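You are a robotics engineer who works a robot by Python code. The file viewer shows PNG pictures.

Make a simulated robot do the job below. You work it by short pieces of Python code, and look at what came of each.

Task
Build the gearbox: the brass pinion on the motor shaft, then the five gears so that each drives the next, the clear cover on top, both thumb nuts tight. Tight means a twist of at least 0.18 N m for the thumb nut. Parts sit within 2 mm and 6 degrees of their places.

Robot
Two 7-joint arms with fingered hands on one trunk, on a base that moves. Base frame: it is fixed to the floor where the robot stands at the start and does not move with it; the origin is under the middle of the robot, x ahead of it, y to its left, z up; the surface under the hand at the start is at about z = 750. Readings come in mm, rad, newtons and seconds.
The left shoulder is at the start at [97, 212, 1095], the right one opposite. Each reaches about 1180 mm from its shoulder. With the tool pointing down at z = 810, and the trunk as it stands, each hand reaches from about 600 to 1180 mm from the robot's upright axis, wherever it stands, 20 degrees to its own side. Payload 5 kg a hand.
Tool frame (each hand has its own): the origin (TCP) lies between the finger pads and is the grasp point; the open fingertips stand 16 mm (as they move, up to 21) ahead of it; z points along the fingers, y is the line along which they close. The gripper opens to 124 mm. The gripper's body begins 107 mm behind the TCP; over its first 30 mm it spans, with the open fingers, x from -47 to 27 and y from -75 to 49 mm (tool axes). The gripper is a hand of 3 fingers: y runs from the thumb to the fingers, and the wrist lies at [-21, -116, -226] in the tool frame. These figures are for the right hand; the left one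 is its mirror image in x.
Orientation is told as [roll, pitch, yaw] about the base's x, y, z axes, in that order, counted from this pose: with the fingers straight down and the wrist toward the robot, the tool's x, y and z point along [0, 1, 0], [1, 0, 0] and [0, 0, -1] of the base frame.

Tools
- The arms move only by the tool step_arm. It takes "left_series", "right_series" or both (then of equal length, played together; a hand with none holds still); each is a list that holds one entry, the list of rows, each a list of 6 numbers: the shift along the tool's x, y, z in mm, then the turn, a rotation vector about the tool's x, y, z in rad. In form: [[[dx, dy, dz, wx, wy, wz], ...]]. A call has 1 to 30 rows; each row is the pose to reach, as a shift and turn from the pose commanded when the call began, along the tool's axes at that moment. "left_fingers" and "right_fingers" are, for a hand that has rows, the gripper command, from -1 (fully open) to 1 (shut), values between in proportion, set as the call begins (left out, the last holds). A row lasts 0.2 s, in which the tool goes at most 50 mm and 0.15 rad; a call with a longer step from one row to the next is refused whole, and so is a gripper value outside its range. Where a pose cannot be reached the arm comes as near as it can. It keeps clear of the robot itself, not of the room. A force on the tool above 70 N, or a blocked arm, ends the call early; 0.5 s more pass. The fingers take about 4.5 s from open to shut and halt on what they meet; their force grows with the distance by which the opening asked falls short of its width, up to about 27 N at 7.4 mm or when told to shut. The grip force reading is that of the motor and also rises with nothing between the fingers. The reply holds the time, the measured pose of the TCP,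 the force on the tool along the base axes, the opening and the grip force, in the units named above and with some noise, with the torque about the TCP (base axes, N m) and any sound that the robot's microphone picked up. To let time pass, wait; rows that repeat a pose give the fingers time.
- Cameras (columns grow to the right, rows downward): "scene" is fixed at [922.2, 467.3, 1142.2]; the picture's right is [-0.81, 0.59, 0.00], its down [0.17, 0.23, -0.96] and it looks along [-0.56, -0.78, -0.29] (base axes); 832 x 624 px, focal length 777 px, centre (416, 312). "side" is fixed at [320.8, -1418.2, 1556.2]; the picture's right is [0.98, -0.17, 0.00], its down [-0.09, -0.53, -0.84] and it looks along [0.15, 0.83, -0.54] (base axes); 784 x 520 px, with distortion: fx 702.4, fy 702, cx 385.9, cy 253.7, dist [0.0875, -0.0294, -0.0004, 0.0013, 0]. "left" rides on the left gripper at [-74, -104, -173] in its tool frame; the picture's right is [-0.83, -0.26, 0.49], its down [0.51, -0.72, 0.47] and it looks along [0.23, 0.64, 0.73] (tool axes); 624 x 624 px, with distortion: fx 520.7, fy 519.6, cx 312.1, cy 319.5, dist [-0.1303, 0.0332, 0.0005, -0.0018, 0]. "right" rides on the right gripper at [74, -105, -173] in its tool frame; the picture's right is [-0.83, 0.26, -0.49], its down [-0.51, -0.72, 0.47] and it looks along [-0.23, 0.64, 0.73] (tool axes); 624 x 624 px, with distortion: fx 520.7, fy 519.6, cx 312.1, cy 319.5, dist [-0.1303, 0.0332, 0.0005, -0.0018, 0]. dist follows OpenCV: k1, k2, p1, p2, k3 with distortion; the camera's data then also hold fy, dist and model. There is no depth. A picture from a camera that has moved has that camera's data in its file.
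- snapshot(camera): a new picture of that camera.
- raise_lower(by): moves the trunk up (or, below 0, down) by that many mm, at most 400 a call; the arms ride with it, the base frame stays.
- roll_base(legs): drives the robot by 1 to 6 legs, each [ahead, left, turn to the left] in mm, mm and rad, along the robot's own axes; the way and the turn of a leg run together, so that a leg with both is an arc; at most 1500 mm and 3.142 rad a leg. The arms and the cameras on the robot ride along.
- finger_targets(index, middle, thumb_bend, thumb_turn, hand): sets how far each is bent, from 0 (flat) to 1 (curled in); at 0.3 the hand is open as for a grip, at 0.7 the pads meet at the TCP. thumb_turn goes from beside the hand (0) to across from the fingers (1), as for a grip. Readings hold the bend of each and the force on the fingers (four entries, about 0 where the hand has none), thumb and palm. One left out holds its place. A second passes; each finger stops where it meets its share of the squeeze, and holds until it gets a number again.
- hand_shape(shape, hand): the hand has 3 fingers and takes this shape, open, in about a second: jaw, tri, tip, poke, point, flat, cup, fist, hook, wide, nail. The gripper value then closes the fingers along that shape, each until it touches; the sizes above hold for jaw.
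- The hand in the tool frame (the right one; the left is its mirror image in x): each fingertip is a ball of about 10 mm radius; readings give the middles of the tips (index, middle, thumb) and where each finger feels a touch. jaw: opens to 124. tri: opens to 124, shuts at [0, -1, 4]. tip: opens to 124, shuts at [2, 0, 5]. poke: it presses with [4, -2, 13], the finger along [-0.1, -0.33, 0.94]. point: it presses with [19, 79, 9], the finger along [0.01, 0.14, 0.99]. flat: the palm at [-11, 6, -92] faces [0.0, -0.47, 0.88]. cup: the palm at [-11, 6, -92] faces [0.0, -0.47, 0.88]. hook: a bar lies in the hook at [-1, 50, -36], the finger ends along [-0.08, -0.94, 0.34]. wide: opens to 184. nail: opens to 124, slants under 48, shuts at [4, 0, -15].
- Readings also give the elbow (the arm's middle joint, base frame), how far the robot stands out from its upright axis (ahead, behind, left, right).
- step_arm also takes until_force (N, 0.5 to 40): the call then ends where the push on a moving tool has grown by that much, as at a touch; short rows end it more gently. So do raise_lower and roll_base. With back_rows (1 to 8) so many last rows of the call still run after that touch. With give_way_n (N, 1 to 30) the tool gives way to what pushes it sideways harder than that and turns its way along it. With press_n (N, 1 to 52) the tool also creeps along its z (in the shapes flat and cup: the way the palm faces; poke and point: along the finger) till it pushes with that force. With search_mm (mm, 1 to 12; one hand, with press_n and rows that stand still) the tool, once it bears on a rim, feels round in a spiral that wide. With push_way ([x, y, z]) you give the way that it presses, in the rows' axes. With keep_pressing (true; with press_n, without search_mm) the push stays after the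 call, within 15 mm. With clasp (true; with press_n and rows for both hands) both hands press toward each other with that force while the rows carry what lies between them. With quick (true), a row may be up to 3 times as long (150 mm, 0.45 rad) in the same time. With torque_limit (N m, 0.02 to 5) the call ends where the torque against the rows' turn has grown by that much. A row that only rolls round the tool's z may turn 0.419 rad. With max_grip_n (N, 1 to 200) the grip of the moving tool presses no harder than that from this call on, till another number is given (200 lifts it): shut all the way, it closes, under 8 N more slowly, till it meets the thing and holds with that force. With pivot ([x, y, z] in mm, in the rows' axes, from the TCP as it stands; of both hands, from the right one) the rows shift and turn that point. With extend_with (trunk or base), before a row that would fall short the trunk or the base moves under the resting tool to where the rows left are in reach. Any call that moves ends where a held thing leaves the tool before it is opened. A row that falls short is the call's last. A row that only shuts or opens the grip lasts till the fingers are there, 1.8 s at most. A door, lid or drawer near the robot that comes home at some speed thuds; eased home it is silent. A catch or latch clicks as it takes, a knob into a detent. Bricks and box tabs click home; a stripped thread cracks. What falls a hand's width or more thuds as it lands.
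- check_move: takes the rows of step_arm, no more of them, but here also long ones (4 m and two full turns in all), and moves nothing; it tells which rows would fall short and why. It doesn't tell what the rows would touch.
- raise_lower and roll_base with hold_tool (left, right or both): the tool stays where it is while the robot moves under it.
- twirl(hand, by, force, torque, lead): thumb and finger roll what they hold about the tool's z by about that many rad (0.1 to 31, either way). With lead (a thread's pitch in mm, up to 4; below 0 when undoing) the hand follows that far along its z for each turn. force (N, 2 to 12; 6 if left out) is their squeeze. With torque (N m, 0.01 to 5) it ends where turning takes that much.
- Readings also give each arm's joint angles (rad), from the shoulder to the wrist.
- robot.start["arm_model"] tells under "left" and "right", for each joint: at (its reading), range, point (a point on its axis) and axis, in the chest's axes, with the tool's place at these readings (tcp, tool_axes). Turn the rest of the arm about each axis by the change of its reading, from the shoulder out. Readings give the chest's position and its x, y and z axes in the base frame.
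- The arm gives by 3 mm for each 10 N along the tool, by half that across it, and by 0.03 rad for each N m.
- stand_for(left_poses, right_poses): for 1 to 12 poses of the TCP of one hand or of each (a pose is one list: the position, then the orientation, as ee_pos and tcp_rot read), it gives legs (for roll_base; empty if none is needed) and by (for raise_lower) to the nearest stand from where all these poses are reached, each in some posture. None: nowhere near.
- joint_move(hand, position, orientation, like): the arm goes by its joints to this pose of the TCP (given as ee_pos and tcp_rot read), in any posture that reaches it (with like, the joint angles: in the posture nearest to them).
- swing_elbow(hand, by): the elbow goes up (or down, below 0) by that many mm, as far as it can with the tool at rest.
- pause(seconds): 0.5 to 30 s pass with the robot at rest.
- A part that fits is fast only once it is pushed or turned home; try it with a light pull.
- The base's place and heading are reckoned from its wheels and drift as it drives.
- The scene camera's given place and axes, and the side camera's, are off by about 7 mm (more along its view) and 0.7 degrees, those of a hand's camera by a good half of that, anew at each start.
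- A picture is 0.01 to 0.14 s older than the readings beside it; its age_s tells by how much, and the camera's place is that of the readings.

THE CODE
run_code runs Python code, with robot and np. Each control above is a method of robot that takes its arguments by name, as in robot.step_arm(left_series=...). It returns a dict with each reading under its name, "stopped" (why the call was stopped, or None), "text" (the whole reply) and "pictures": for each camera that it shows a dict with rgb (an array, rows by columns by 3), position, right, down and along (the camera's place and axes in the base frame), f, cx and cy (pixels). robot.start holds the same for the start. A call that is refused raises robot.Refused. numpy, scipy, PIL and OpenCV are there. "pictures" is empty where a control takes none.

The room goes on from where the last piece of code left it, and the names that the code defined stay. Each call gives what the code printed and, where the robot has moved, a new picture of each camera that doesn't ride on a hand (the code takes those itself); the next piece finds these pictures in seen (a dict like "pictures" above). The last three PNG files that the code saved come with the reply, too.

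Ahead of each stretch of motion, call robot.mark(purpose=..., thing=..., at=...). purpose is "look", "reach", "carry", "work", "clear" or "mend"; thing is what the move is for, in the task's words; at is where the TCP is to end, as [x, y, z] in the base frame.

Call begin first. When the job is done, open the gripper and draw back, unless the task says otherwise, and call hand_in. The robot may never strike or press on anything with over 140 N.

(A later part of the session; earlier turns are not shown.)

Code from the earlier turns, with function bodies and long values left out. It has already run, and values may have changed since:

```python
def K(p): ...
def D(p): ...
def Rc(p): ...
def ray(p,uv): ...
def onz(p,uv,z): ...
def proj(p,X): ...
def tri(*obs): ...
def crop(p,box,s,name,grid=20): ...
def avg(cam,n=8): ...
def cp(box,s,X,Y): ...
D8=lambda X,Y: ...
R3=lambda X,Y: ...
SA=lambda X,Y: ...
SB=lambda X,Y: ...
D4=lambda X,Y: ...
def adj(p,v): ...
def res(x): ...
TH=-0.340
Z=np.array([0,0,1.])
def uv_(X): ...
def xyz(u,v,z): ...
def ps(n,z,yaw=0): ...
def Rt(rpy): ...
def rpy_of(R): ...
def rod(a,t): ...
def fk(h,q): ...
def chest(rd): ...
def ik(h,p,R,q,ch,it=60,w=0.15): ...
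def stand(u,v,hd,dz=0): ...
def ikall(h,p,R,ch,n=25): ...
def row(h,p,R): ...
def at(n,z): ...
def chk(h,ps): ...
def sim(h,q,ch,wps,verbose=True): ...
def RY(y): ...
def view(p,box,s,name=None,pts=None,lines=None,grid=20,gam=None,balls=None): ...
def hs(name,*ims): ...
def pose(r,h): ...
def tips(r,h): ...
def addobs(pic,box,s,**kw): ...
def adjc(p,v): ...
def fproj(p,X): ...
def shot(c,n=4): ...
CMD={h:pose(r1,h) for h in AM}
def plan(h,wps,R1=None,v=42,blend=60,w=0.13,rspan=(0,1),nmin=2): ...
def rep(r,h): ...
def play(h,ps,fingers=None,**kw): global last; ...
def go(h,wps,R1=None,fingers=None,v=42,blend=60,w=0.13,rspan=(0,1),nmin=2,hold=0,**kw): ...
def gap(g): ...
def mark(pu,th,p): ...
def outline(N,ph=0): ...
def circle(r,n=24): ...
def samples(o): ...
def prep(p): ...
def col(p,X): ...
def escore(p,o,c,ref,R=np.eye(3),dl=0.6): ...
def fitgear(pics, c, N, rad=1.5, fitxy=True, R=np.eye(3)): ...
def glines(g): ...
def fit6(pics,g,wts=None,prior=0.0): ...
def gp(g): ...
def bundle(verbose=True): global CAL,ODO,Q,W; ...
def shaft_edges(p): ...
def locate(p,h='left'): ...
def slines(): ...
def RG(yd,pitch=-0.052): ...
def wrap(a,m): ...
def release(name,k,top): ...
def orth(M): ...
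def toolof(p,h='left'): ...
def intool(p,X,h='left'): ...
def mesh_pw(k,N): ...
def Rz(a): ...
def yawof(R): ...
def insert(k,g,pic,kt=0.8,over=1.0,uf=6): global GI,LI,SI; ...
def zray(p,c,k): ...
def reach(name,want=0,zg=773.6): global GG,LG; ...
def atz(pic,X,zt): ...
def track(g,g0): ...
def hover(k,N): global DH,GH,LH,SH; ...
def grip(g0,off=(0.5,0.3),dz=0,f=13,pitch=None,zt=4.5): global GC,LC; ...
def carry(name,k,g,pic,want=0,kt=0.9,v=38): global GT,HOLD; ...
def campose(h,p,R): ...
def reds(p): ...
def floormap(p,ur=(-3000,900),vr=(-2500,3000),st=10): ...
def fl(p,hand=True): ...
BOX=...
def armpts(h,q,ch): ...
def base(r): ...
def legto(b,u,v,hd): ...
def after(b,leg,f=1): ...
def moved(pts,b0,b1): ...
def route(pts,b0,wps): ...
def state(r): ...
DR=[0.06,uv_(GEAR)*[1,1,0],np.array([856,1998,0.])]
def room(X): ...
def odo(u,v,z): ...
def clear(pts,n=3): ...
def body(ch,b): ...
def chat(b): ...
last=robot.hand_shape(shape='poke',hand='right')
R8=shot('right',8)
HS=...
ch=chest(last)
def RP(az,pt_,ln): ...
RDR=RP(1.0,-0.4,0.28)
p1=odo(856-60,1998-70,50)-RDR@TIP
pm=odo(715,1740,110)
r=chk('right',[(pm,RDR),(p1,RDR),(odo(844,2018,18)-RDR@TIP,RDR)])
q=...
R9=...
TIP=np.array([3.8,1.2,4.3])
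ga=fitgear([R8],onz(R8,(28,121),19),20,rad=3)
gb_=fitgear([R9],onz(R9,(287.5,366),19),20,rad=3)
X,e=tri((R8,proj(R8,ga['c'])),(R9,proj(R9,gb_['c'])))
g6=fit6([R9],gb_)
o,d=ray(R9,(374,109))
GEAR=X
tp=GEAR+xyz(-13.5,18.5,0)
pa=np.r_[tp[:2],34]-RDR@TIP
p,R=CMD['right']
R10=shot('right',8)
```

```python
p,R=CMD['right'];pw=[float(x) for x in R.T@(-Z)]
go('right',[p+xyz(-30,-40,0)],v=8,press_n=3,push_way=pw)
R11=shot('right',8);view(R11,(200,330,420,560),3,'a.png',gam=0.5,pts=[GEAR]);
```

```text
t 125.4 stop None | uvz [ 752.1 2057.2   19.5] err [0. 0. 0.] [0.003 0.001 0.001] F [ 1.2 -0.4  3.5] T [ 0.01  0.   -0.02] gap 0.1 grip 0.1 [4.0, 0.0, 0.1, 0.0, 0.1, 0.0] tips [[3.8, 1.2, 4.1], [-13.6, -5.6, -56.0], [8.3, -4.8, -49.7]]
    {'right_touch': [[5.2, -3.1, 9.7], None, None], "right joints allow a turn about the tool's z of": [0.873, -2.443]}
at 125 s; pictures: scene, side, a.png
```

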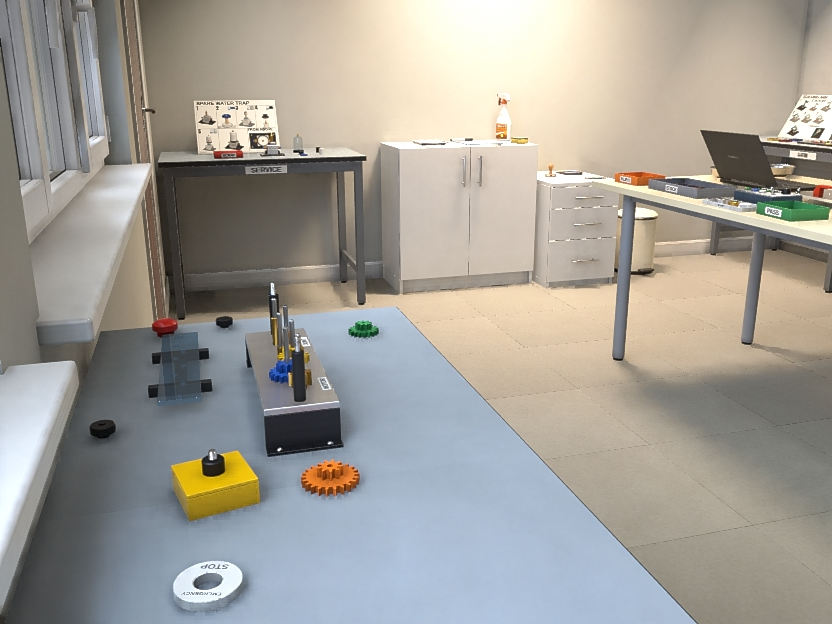

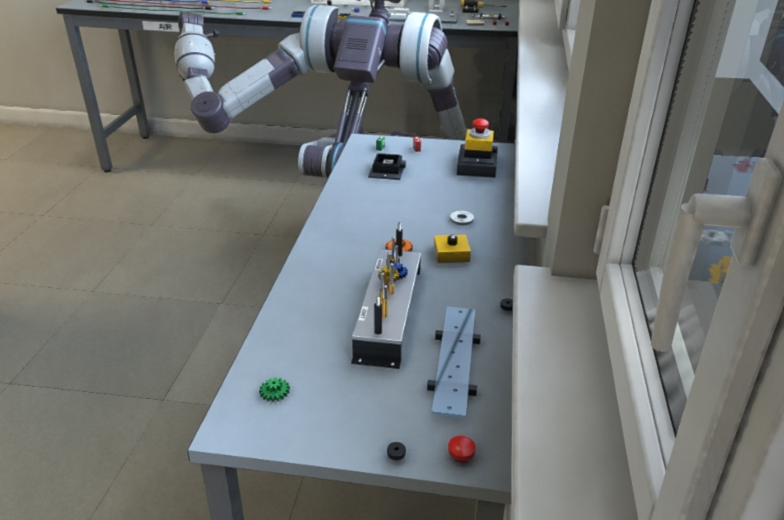

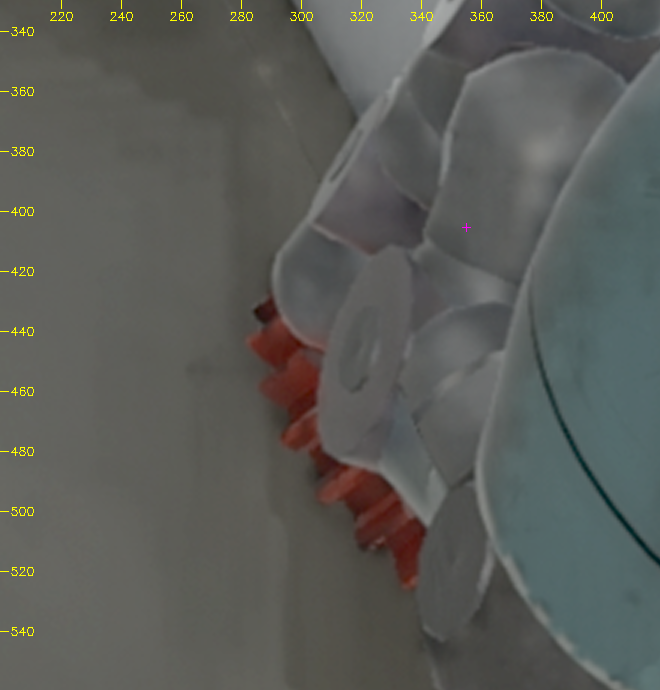

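```python
p,R=CMD['right']
go('right',[p+xyz(-110,-125,0)],v=15,press_n=3,push_way=pw)
p,R=CMD['right'];RF=RY(1.25)
go('right',[p+Z*45,p+xyz(12,-25,75)],RF,blend=25,rspan=(0.2,1))
last=robot.hand_shape(shape='nail',hand='right');rep(last,'right')
play('right',[CMD['right']]*2,fingers=gap(38));state(last)
R12=shot('right',8);print(reds(R12));view(R12,(150,280,450,580),3,'a.png',gam=0.6,balls=[(t,9.3) for t in tips(last,'right')]);
```

```text
t 128.6 stop None | uvz [ 641.4 1932.    14.7] err [0. 0. 0.] [-0.001 -0.002 -0.001] F [-0.4  0.1 -0.3] T [-0.03 -0.01  0.  ] gap 0.1 grip 0.0 [0.0, 0.0, 0.0, 0.0, 0.0, 0.1] tips [[3.8, 1.6, 4.0], [-13.6, -5.6, -56.0], [7.5, -4.4, -49.9]]
    {"right joints allow a turn about the tool's z of": [0.698, -2.094]}
t 131.0 stop None | uvz [ 652.5 1906.2   90.8] err [-1.  -0.8  1.1] [-0.002 -0.003 -0.002] F [ 0.8  0.3 -0.6] T [-0.01  0.04  0.  ] gap 0.1 grip 0.0 [0.0, 0.1, 0.0, 0.1, 0.1, 0.0] tips [[3.8, 1.6, 4.0], [-13.6, -5.6, -56.0], [7.5, -4.4, -49.9]]
    {"right joints allow a turn about the tool's z of": [3.142, -3.665]}
t 131.9 stop None | uvz [ 652.7 1906.2   90.7] err [-0.7 -0.8  1. ] [ 0.    -0.002 -0.005] F [-0.6  0.4 -0.6] T [ 0.02 -0.03  0.  ] gap 110.4 grip 0.0 [0.1, 0.1, 0.1, 0.0, 0.0, 0.0] tips [[-0.3, 67.7, 3.9], [-13.6, -5.6, -56.0], [1.0, -67.2, 3.6]]
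t 134.1 stop None | uvz [ 652.6 1906.1   90.7] err [-0.8 -1.   1. ] [ 0.    -0.002 -0.005] F [ 0.5  0.4 -0.4] T [ 0.   -0.01  0.  ] gap 37.2 grip 0.1 [0.0, 0.1, 0.0, 0.0, 0.1, 0.0] tips [[3.5, 28.0, -15.1], [-13.7, -5.3, -57.0], [2.5, -29.9, -17.1]]
    {'left_mean force': [-0.06, 0.06, 0.17], 'right_mean force': [-0.06, 0.05, -0.19], "right joints allow a turn about the tool's z of": [3.142, -3.665]}
t 134.1 None base [ 285. 1172.    0.] 1.483 chest [ 299. 1329.  828.] bow 47.6 out [844.0, 295.0, 879.0, 514.0] [-1.0, 563.0]
left [-500. 1455.  589.] [0.14 0.11 2.39] [2.96, 2.56, -1.538, 2.11, 1.019, -1.62, 0.241] elbow [-231. 1066.  614.] [(135, 'bench', 'lpalm'), (212, 'items', 'lpalm'), (534, 'floor', 'lelbow')]
right [ 653. 1906.   91.] [-0.   -0.    1.25] [0.885, 0.487, -0.365, 1.6, 0.068, -0.96, 0.716] elbow [ 729. 1361.  388.] [(58, 'wall', 'relbow'), (69, 'bleg', 'rfore'), (73, 'bar', 'rpalm')]
[([294.0, 407.0], 4660)]
at 134 s; pictures: scene, side, a.png
```

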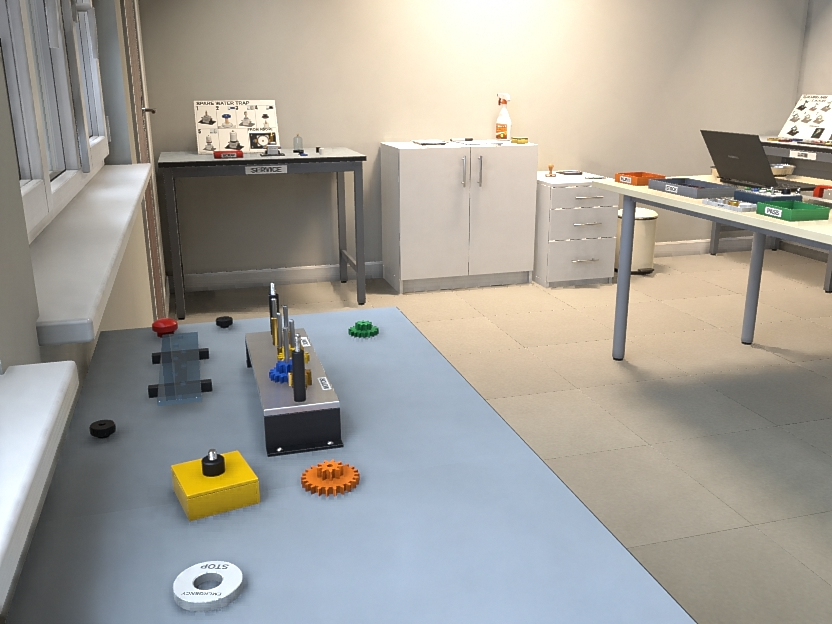

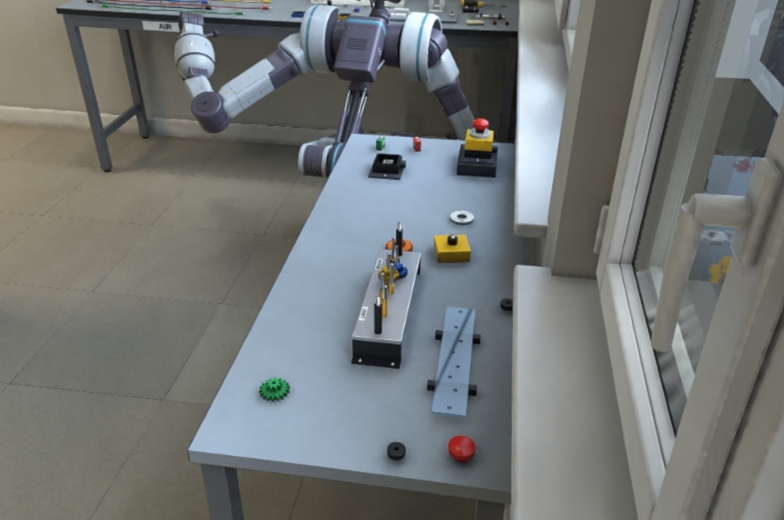

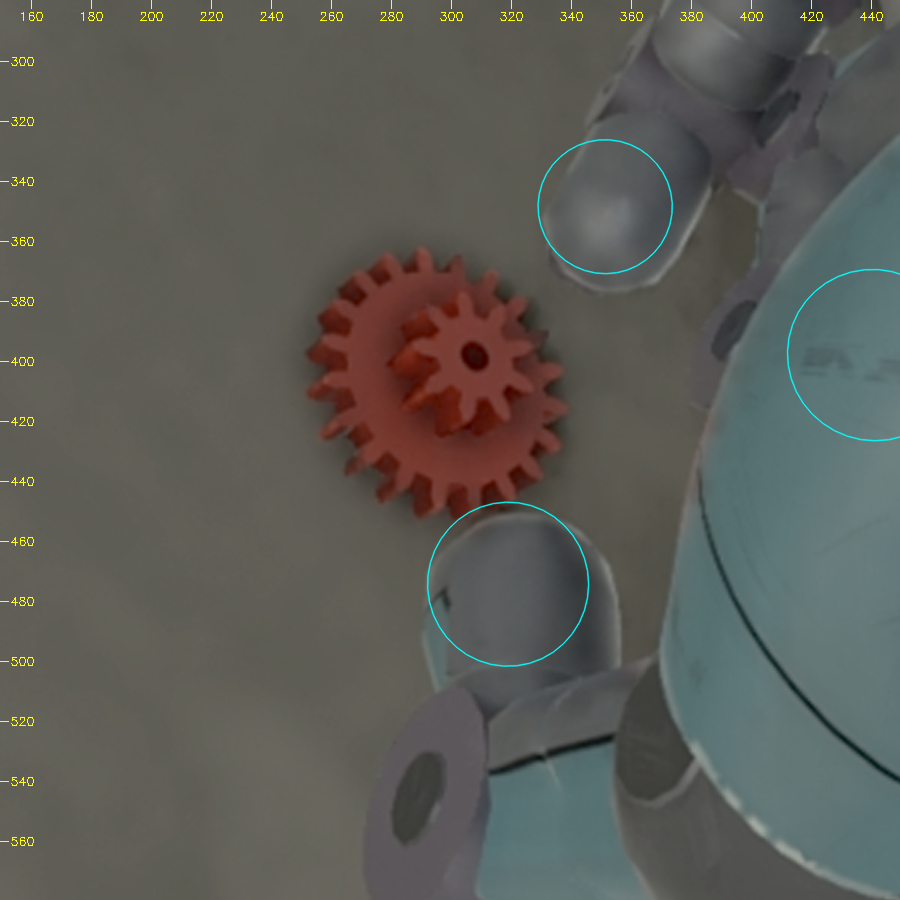

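```python
g12=fitgear([R12],onz(R12,(308,398),19.5),20,rad=3);gp(g12);gp(fit6([R12],g12))
yaw=62+wrap(np.degrees(g12['ph']-TH)-10-62,40);RF=RG(yaw,-0.02);print(yaw)
NOFF=np.array([6.0,-1.0,0])
pg=np.r_[(g12['c']-RF@NOFF)[:2],21]
q=ik('right',pg,RF,last['right_joint angles'],chest(last),it=30,w=0)[0];print(clear(armpts('right',q,chest(last))))
mark('mend','red gear',pg-Z*17)
go('right',[pg+Z*25,pg],RF,fingers=gap(33),v=25,blend=20,hold=1);state(last)
RGp=shot('right',8);GG=fitgear([RGp],g12['c'],20,rad=3);gp(GG);print('in tool',intool(RGp,GG['c'],'right'));print(uv_(tri((R12,proj(R12,g12['c'])),(RGp,proj(RGp,GG['c'])))[0]))
view(RGp,(200,320,420,540),4,'a.png',gam=0.6,lines=glines(GG),balls=[(t,9.3) for t in tips(last,'right')]);
```

```text
c [ 685.54 1949.19   19.5 ] tilt deg (u,v) [0. 0.] ph 21.3 pw 13.3
c [ 681.93 1945.99   26.36] tilt deg (u,v) [-0.6 -0.4] ph 21.2 pw 13.3
51.28453188873142
[(37, 'bar', 'rpalm'), (65, 'bleg', 'rfore'), (76, 'wall', 'rpalm')]
t 135.9 stop None | uvz [ 690.5 1946.7   21.1] err [-0.3  0.5  0.1] [-0.002 -0.004  0.006] F [ 0.5 -0.1  0.4] T [ 0.01  0.   -0.01] gap 32.8 grip 0.1 [0.1, 0.1, 0.1, 0.0, 0.0, 0.0] tips [[4.1, 25.7, -15.0], [-12.7, -4.7, -57.2], [3.3, -27.7, -16.0]]
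    {"right joints allow a turn about the tool's z of": [2.094, -1.047]}
t 135.9 None base [ 285. 1172.    0.] 1.483 chest [ 299. 1329.  828.] bow 47.6 out [880.0, 295.0, 879.0, 432.0] [-1.0, 563.0]
left [-500. 1455.  589.] [0.14 0.11 2.39] [2.96, 2.56, -1.538, 2.11, 1.019, -1.618, 0.241] elbow [-231. 1066.  614.] [(135, 'bench', 'lpalm'), (212, 'items', 'lpalm'), (535, 'floor', 'lelbow')]
right [ 691. 1947.   21.] [-0.   -0.02  0.9 ] [0.981, 0.312, -0.281, 1.293, -0.209, -0.93, 0.993] elbow [ 656. 1416.  366.] [(37, 'bar', 'rpalm'), (63, 'bleg', 'rfore'), (77, 'wall', 'rpalm')]
c [ 682.26 1948.82   19.5 ] tilt deg (u,v) [0. 0.] ph 20.5 pw 13.0
in tool [ 7.351 -3.266  1.123]
[ 686.768 1950.57    14.977]
at 136 s; pictures: scene, side, a.png
```

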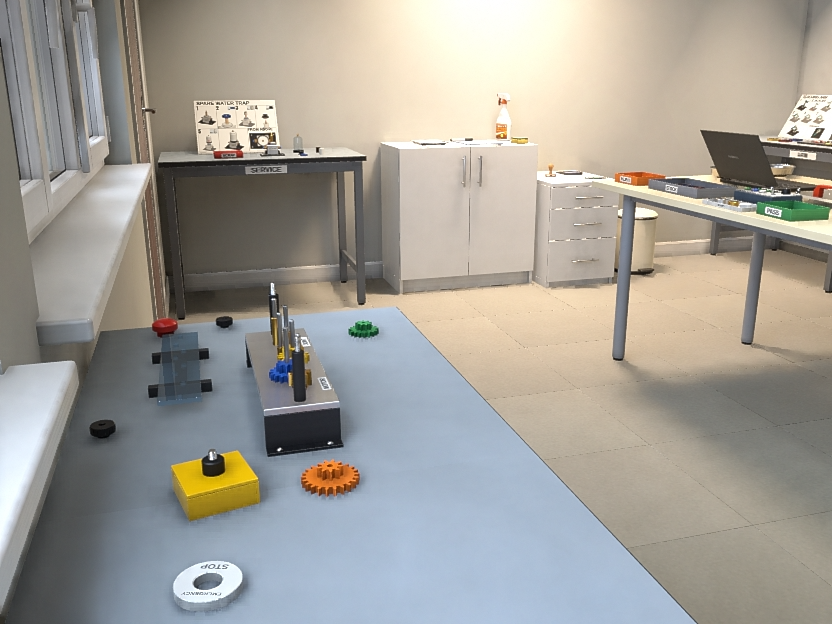

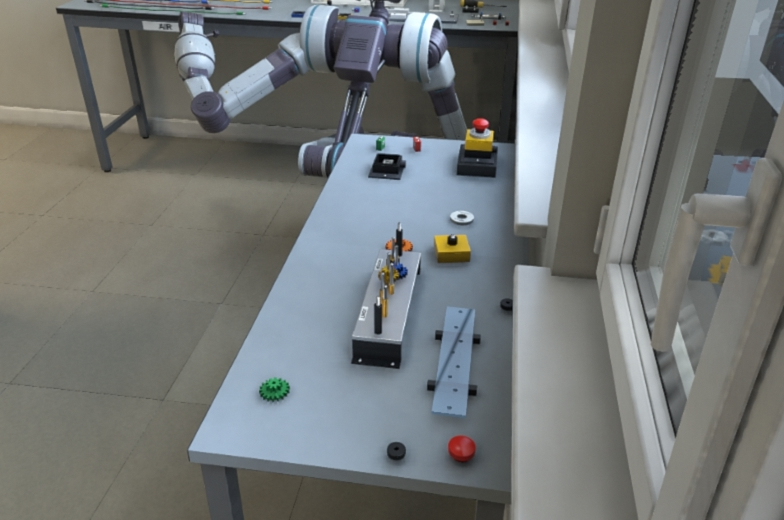

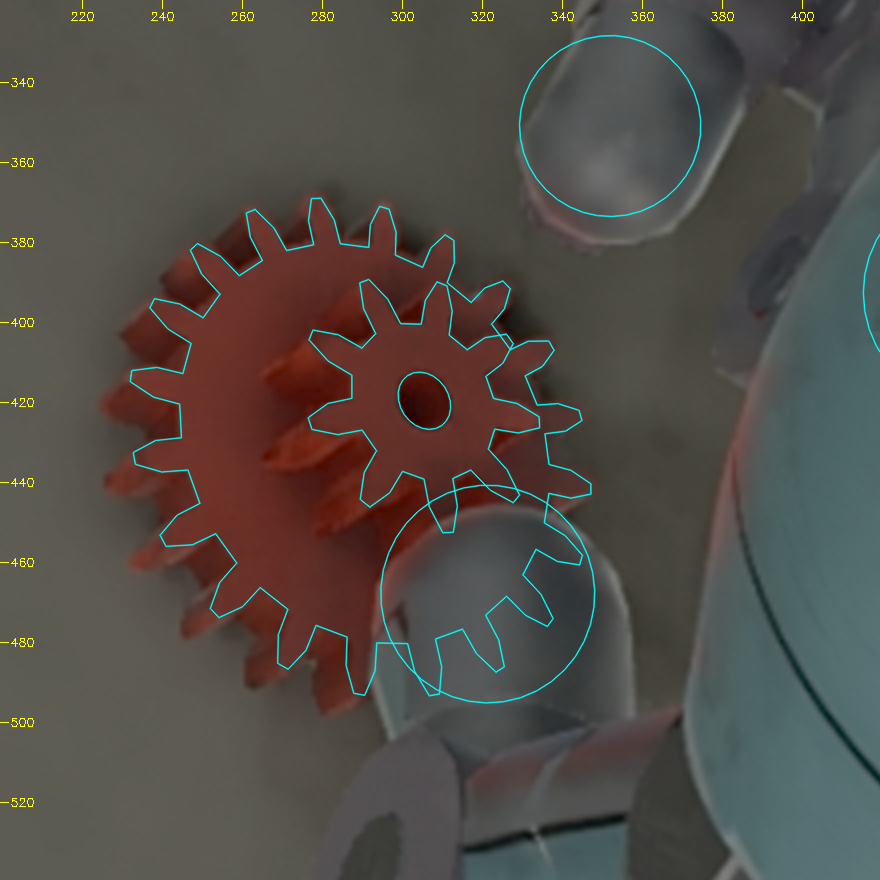

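```python
p,R=CMD['right'];p1=p+R@np.array([1,-1,0])*[1,1,0]
play('right',[(p1-Z*d,R) for d in [3,7,11,13.5,15,16,17,18,19,20,21,22]],until_force=2.5)
Ra=shot('right',6)
if last['stopped'] and CMD['right'][0][2]<7:
    p,R=CMD['right']
    play('right',[(p+Z*0.2,R)]*5,fingers=1,max_grip_n=9)
Rb=shot('right',6)
hs('a.png',view(Ra,(230,320,410,520),4,gam=0.6),view(Rb,(230,320,410,520),4,gam=0.6));
```

```text
t 138.5 stop stopped in row 11 (right hand): the force on the tool changed by as much as was asked; the commanded pose now lies on the row's line, as far along as the tool got | uvz [ 690.1 1945.8    3.4] err [0. 0. 0.] [0.002 0.001 0.001] F [-1.6 -0.2  1.6] T [ 0.05 -0.    0.  ] gap 32.5 grip 0.1 [1.5, 0.0, 0.1, 0.1, 0.1, 0.0] tips [[4.1, 25.7, -15.0], [-12.7, -4.7, -57.2], [1.8, -27.2, -16.5]]
    {'right_touch': [[9.5, 21.3, -4.2], None, None], "right joints allow a turn about the tool's z of": [1.92, -1.047], 'stopped in row 11 (right hand)': "the force on the tool changed by as much as was asked; the commanded pose now lies on the row's line, as far along as the tool got"}
t 140.6 stop None | uvz [ 690.9 1946.6    2.3] err [ 0.8  0.8 -1.3] [ 0.001 -0.001  0.001] F [0.3 0.5 0.1] T [-0.02 -0.01  0.  ] gap 17.8 grip 4.1 [3.3, 0.1, 0.1, 0.0, 3.1, 0.1] tips [[4.9, 17.3, -13.9], [-13.0, -3.8, -67.4], [2.9, -22.1, -16.3]]
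    {'left_mean force': [-0.04, -0.19, 0.03], 'right_mean force': [0.0, -0.24, 0.15], 'right_touch': [[3.7, 9.4, -13.3], None, [2.3, -13.3, -15.6]], "right joints allow a turn about the tool's z of": [1.92, -1.047]}
at 141 s; pictures: scene, side, a.png
```

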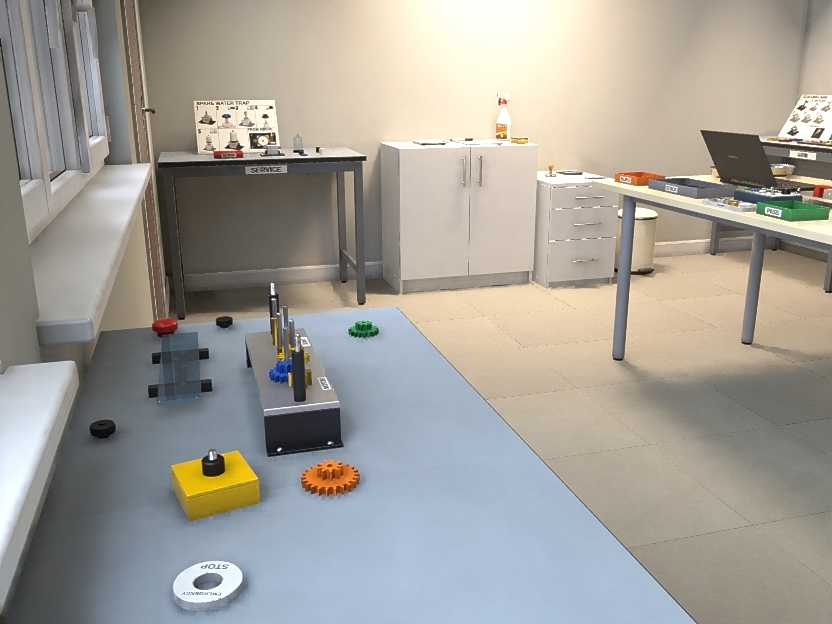

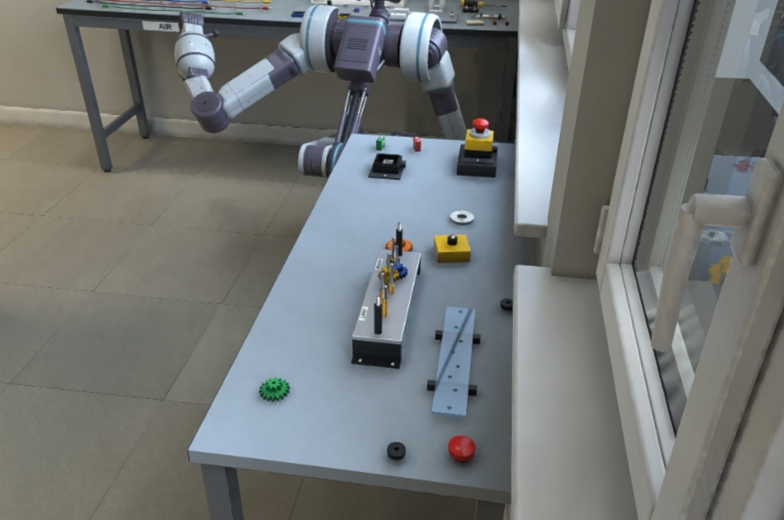

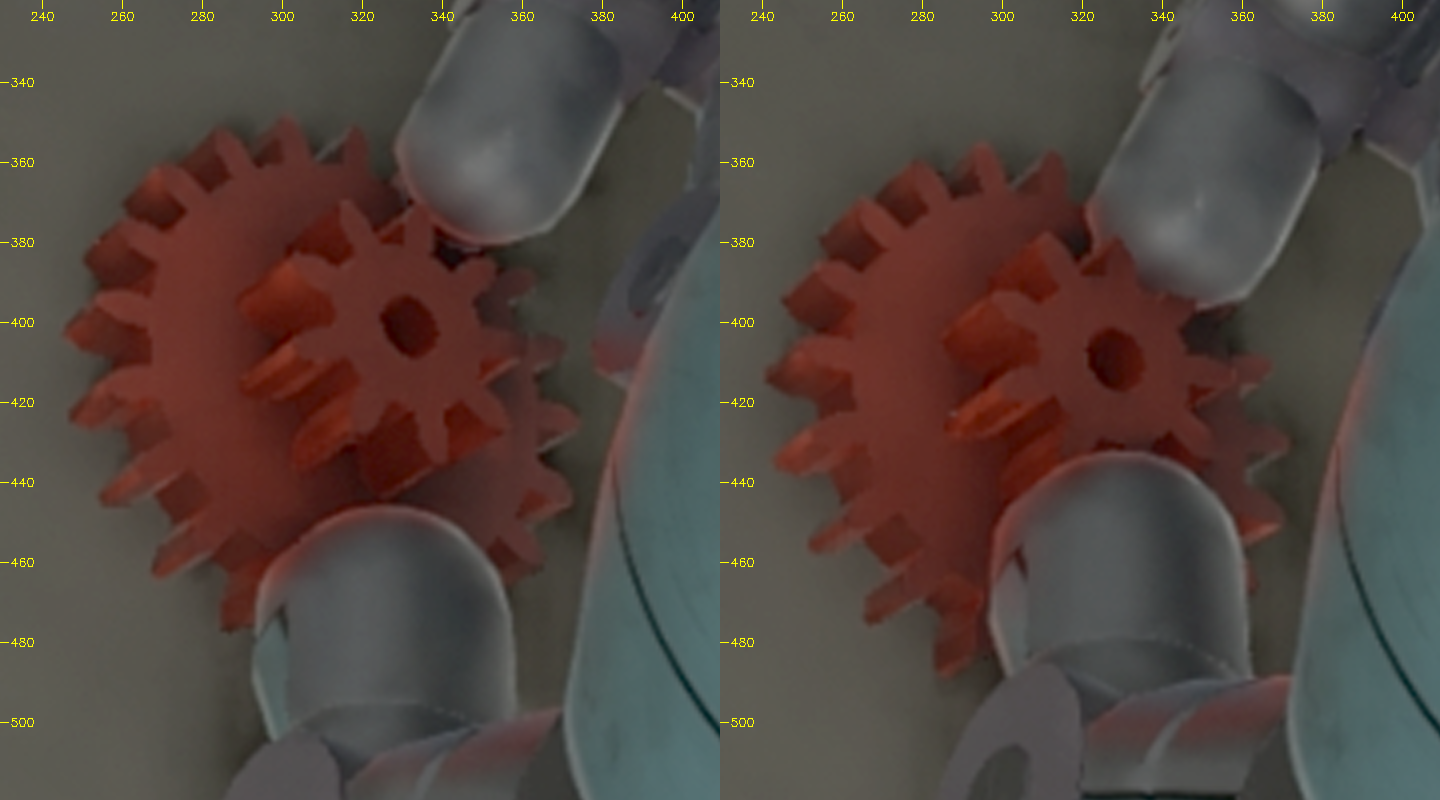

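```python
p,R=CMD['right'];R1=RG(np.degrees(yawof(R)),-0.052);piv=np.array([4.5,17.5,-14]);p1=p+R@piv-R1@piv-Z*0.9
play('right',[(p1,R1)]*3)
def held(h='right',z=-15.3,N=20):
    q=shot(h,8);t,Rr=toolof(q,h);sx=1 if h=='right' else -1;g=fitgear([q],t+Rr@[sx*6,-2,z],N,rad=3);g=fit6([q],g,prior=60);gp(g);print('in tool',intool(q,g['c'],h));return q,g
qa,ga=held()
play('right',[(p1+Z*d,R1) for d in [1,3,7,12]])
qb,gb_=held()
last=robot.pause(seconds=2.0);rep(last,'right')
qc,gc=held()
df=dict(qc,rgb=np.clip(128+6*(qc['rgb'].astype(int)-qb['rgb']),0,255).astype(np.uint8))
hs('a.png',view(qc,(230,320,410,520),4,gam=0.6,lines=glines(gc)),view(df,(230,320,410,520),4));
```

```text
t 141.7 stop None | uvz [ 690.3 1947.3    3.7] err [-0.   1.1  1.5] [-0.001  0.012  0.   ] F [ 0.4 -0.4  2.9] T [-0.04  0.05  0.05] gap 17.9 grip 8.6 [8.0, 0.0, 0.0, 0.0, 8.0, 0.1] tips [[5.4, 17.7, -15.4], [-13.2, -2.7, -69.9], [2.9, -22.1, -16.3]]
    {'left_mean force': [0.17, 0.05, -0.04], 'right_mean force': [0.4, -0.32, 2.53], 'right_touch': [[4.9, 11.3, -14.3], None, [5.8, -15.5, -11.1]], "right joints allow a turn about the tool's z of": [1.92, -1.047]}
c [ 681.62 1947.32   20.33] tilt deg (u,v) [-0.9 -1.7] ph 24.5 pw 17.2
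in tool [  6.574  -4.336 -16.406]
t 142.9 stop None | uvz [ 690.4 1946.5   13.6] err [ 0.1  0.2 -0.6] [ 0.     0.011 -0.002] F [0.4 0.4 0.2] T [-0.02 -0.02  0.  ] gap 17.2 grip 8.5 [7.3, 0.0, 0.0, 0.0, 7.0, 0.1] tips [[6.2, 17.2, -15.1], [-12.8, -2.1, -71.0], [2.9, -22.1, -16.3]]
    {'right_touch': [[5.4, 9.8, -13.0], None, [3.9, -14.0, -11.9]], "right joints allow a turn about the tool's z of": [2.094, -1.047]}
c [ 681.5  1947.28   30.31] tilt deg (u,v) [-0.8 -3.1] ph 22.9 pw 16.2
in tool [  6.843  -4.849 -16.175]
t 144.9 stop None | uvz [ 690.4 1946.6   13.5] err [ 0.   0.3 -0.7] [ 0.     0.011 -0.002] F [ 0.6  0.3 -1.6] T [-0.01  0.02  0.05] gap 17.2 grip 9.2 [7.3, 0.0, 0.1, 0.1, 7.1, 0.0] tips [[6.2, 17.2, -15.1], [-12.8, -2.1, -71.0], [2.9, -22.1, -16.3]]
    {'left_mean force': [-0.07, 0.26, 0.01], 'right_mean force': [-0.13, 0.05, -0.15], 'right_touch': [[5.1, 9.8, -13.4], None, [4.5, -14.3, -12.2]]}
c [ 681.29 1947.41   30.13] tilt deg (u,v) [-0.8 -2.9] ph 22.7 pw 16.0
in tool [  6.856  -4.88  -16.216]
at 145 s; pictures: scene, side, a.png
```

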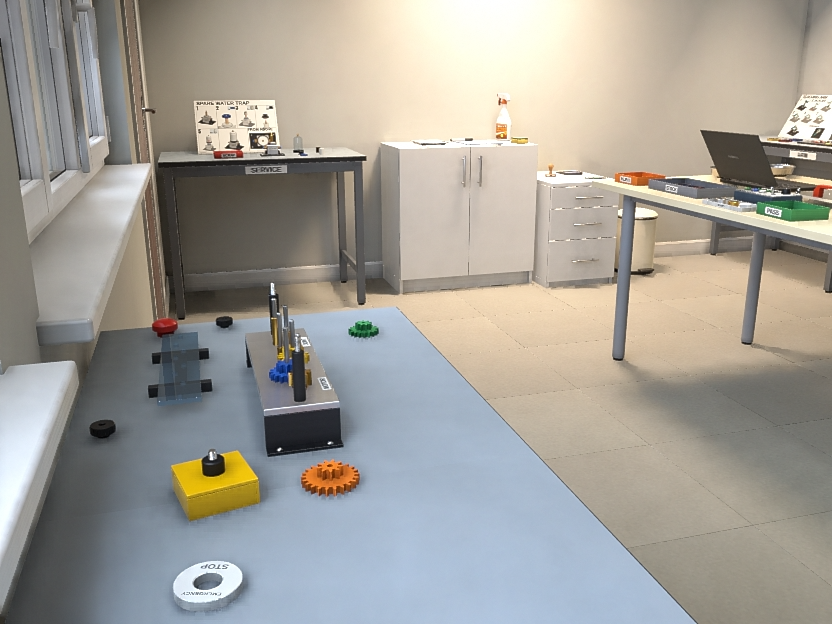

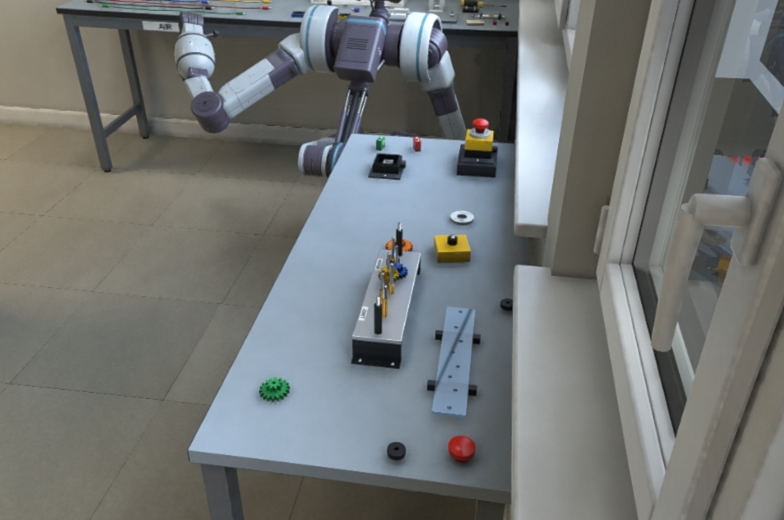

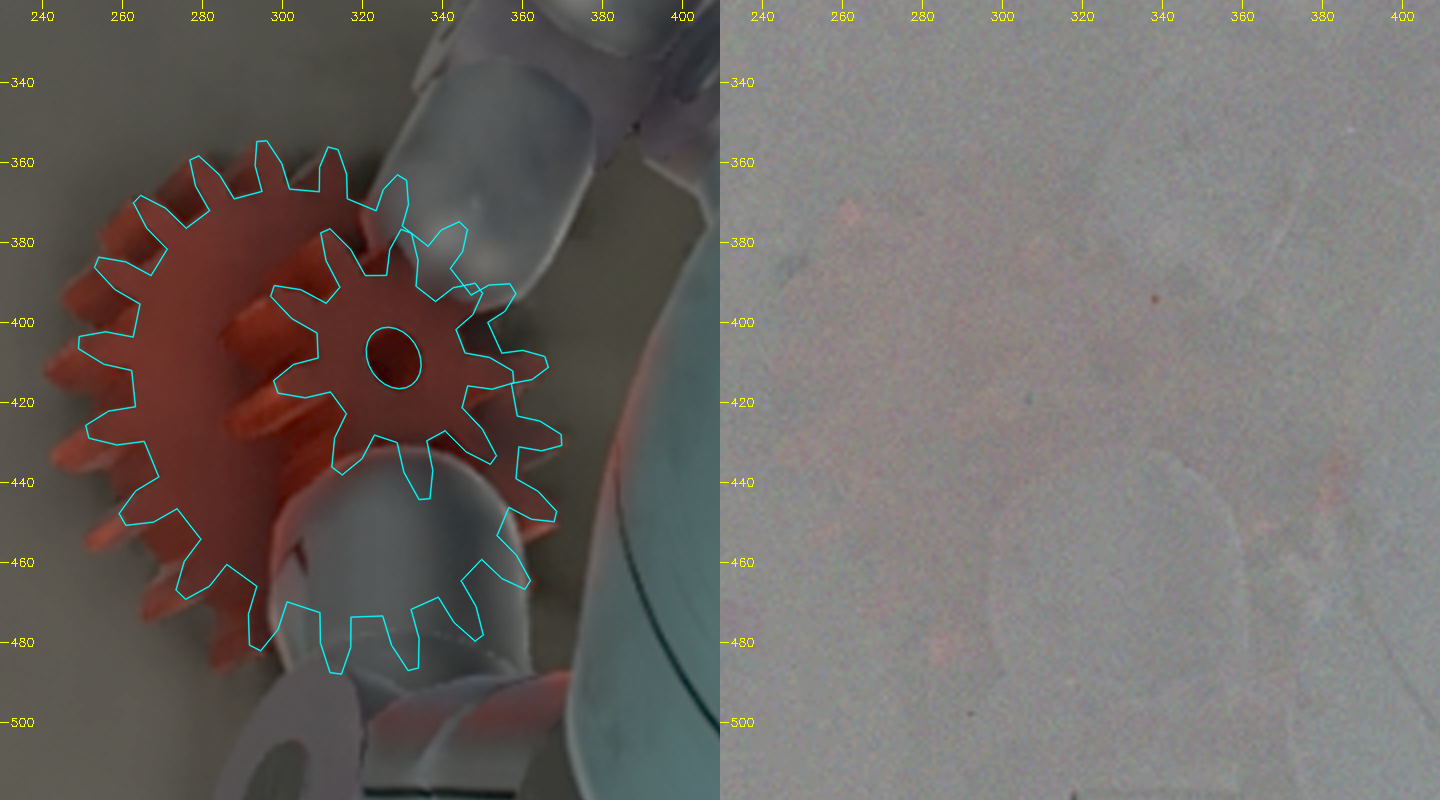

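```python
p,R=CMD['right'];mark('mend','red gear',at('s3',905))
R1=RG(68,-0.052);wps=[p+Z*35+xyz(-15,-15,0),odo(610,1700,90),odo(560,1530,170)]
r=chk('right',[(wps[1],R1),(wps[2],R1)])
go('right',wps,R1,v=35,blend=100);state(last)
if not last['stopped']:
    last=robot.raise_lower(by=284);state(last);rep(last,'right')
    ch=chest(last);b0=base(last);pts=body(ch,b0)+armpts('left',last['left_joint angles'],ch)+armpts('right',last['right_joint angles'],ch)
    legs=route(pts,b0,[tuple(uv_(odo(u,v,0))[:2])+(hd+DR[0],) for u,v,hd in[(-10,1050,1.25),(-240,560,0.45),(-300,-60,0)]])
    held()
```

```text
right every row is in reach
right fingertips at the last pose, as now bent (base frame): [[1033.0, 1342.0, 185.0], [1033.0, 1313.0, 240.0], [1010.0, 1311.0, 185.0]]
t 148.4 stop None | uvz [ 526.3 1590.2  169.4] err [ 0.4 -1.9 -0.6] [ 0.006  0.006 -0.002] F [ 0.3  0.5 -0.8] T [0.   0.   0.01] gap 17.3 grip 9.1 [7.0, 0.0, 0.0, 0.0, 6.7, 0.0] tips [[6.2, 17.2, -15.1], [-12.8, -2.1, -71.0], [4.0, -21.7, -16.8]]
    {'right_touch': [[5.9, 10.2, -13.6], None, [4.1, -13.6, -13.9]], "right joints allow a turn about the tool's z of": [0.175, -5.585]}
t 148.4 None base [ 285. 1172.    0.] 1.483 chest [ 297. 1330.  829.] bow 47.6 out [508.0, 295.0, 879.0, 502.0] [-1.0, 563.0]
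left [-500. 1455.  589.] [0.14 0.11 2.39] [2.96, 2.562, -1.539, 2.11, 1.019, -1.618, 0.241] elbow [-231. 1066.  614.] [(135, 'bench', 'lpalm'), (212, 'items', 'lpalm'), (535, 'floor', 'lelbow')]
right [ 526. 1590.  169.] [ 0.01 -0.05  1.18] [0.175, 0.466, -0.351, 2.285, -0.454, -1.077, 1.025] elbow [ 692. 1068.  452.] [(111, 'wall', 'relbow'), (224, 'sill', 'rupper'), (238, 'bleg', 'rpalm')]
t 152.5 None base [ 285. 1172.    0.] 1.483 chest [ 291. 1252. 1108.] bow 35.7 out [510.0, 310.0, 879.0, 315.0] [-285.0, 279.0]
left [-501. 1456.  872.] [0.14 0.11 2.39] [1.801, 2.447, -1.482, 2.1, 1.279, -0.915, 0.717] elbow [-279. 1003. 1231.] [(198, 'items', 'lpalm'), (224, 'bench', 'lpalm'), (661, 'back', 'lpalm')]
right [ 527. 1592.  453.] [ 0.01 -0.05  1.18] [0.059, 0.089, -0.11, 2.215, -0.302, -1.018, 0.522] elbow [ 520. 1023.  676.] [(116, 'bench', 'rpalm'), (238, 'bleg', 'rpalm'), (245, 'items', 'rpalm')]
t 152.5 stop None | uvz [ 526.6 1591.7  452.8] err [0. 0. 0.] [0. 0. 0.] F [ 1.  -0.2  0. ] T [0.02 0.01 0.03] gap 17.5 grip 8.8 [7.1, 0.1, 0.0, 0.1, 7.0, 0.0] tips [[6.2, 17.2, -15.1], [-12.8, -2.1, -71.0], [3.0, -22.1, -15.7]]
    {'right_touch': [[4.0, 10.0, -12.4], None, [2.8, -13.6, -14.1]]}
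(np.float64(-14.318160140405311), np.float64(1078.7887843732246), 1.31) [-144.13  279.13   -0.17] [(128, 'bench', 'rpalm'), (178, 'tlegL', 'hip'), (180, 'floor', 'knee')]
(np.float64(-214.52192115057446), np.float64(575.8787983147024), 0.51) [-534.05 -154.69   -0.8 ] [(46, 'tlegL', 'rpalm'), (72, 'table', 'rpalm'), (180, 'floor', 'knee')]
(np.float64(-237.23626952943107), np.float64(-46.6033768338907), 0.06) [-198.48 -596.     -0.45] [(93, 'table', 'rpalm'), (178, 'tlegL', 'rpalm'), (180, 'floor', 'knee')]
c [ 516.27 1589.23  471.12] tilt deg (u,v) [ 0.7 -5.1] ph 35.4 pw 14.9
in tool [  7.693  -6.632 -18.241]
at 152 s; pictures: scene, side
```

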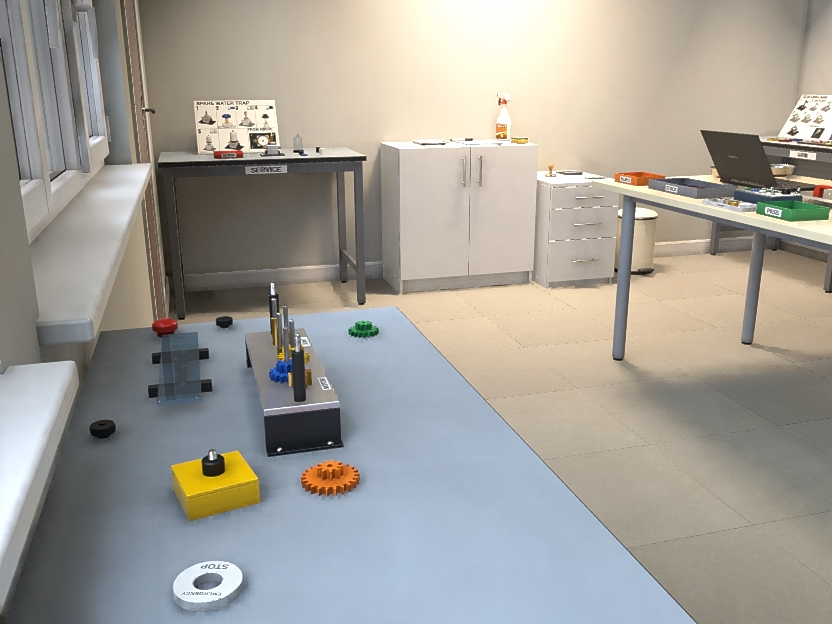

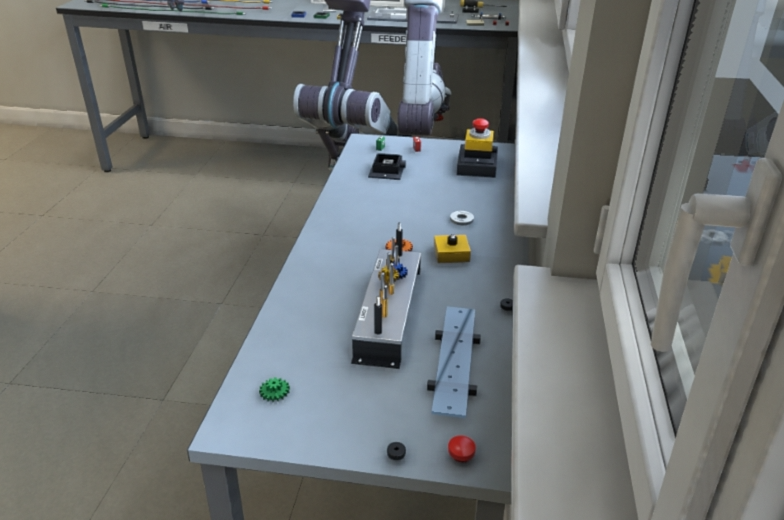

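```python
del BOX['floor']
legs=route(pts,b0,[tuple(uv_(odo(u,v,0))[:2])+(hd+DR[0],) for u,v,hd in[(-90,1050,1.2),(-360,560,0.4),(-400,-90,0)]])
last=robot.roll_base(legs=legs);state(last);rep(last,'right')
qc,gc=held();Dn=shot('side',6);Sn=shot('scene',6)
B=[(t,9.3) for t in tips(last,'right')]+[(t,9.3) for t in tips(last,'left')]
hs('a.png',qc['rgb'],shot('left')['rgb']);view(Dn,(0,0,400,520),2.2,'b.png',balls=B,grid=50);
```

```text
(np.float64(-94.17420333522168), np.float64(1073.9916638548689), 1.26) [-171.75  353.16   -0.22] [(108, 'items', 'lpalm'), (175, 'bench', 'lpalm'), (270, 'table', 'relbow')]
(np.float64(-334.3059859427989), np.float64(568.683117537169), 0.46) [-554.28 -151.71   -0.8 ] [(111, 'items', 'lpalm'), (177, 'bench', 'lpalm'), (256, 'table', 'relbow')]
(np.float64(-335.25740332856805), np.float64(-82.5457936798916), 0.06) [-169.47 -633.31   -0.4 ] [(198, 'table', 'rpalm'), (266, 'bench2', 'hip'), (274, 'tlegL', 'rpalm')]
t 164.4 None base [-382.  -71.    0.] 0.024 chest [-301.  -74. 1108.] bow 35.6 out [510.0, 311.0, 878.0, 315.0] [-285.0, 278.0]
left [-187.  736.  874.] [0.14 0.1  0.93] [1.803, 2.447, -1.482, 2.1, 1.278, -0.915, 0.717] elbow [-615.  464. 1230.] [(371, 'bench2', 'lelbow'), (568, 'table', 'lpalm'), (580, 'tlegL', 'lpalm')]
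right [  64. -270.  454.] [ 0.   -0.05 -0.28] [0.061, 0.087, -0.112, 2.217, -0.312, -1.023, 0.52] elbow [-501. -330.  674.] [(290, 'bench2', 'relbow'), (343, 'table', 'rpalm'), (382, 'tlegR', 'rpalm')]
t 164.4 stop None | uvz [  64.2 -269.9  453.8] err [0. 0. 0.] [0. 0. 0.] F [-0.7 -0.6  0.4] T [-0.01 -0.    0.03] gap 17.5 grip 8.7 [7.6, 0.0, 0.1, 0.1, 7.2, 0.0] tips [[4.9, 17.2, -15.9], [-12.8, -2.1, -71.0], [2.5, -21.8, -17.0]]
    {'right_touch': [[4.3, 11.3, -13.2], None, [4.4, -14.0, -13.1]]}
c [  58.2  -262.24  472.09] tilt deg (u,v) [-3.5 -0.6] ph 35.3 pw 1.4
in tool [  7.543  -5.82  -18.255]
at 164 s; pictures: scene, side, a.png, b.png
```

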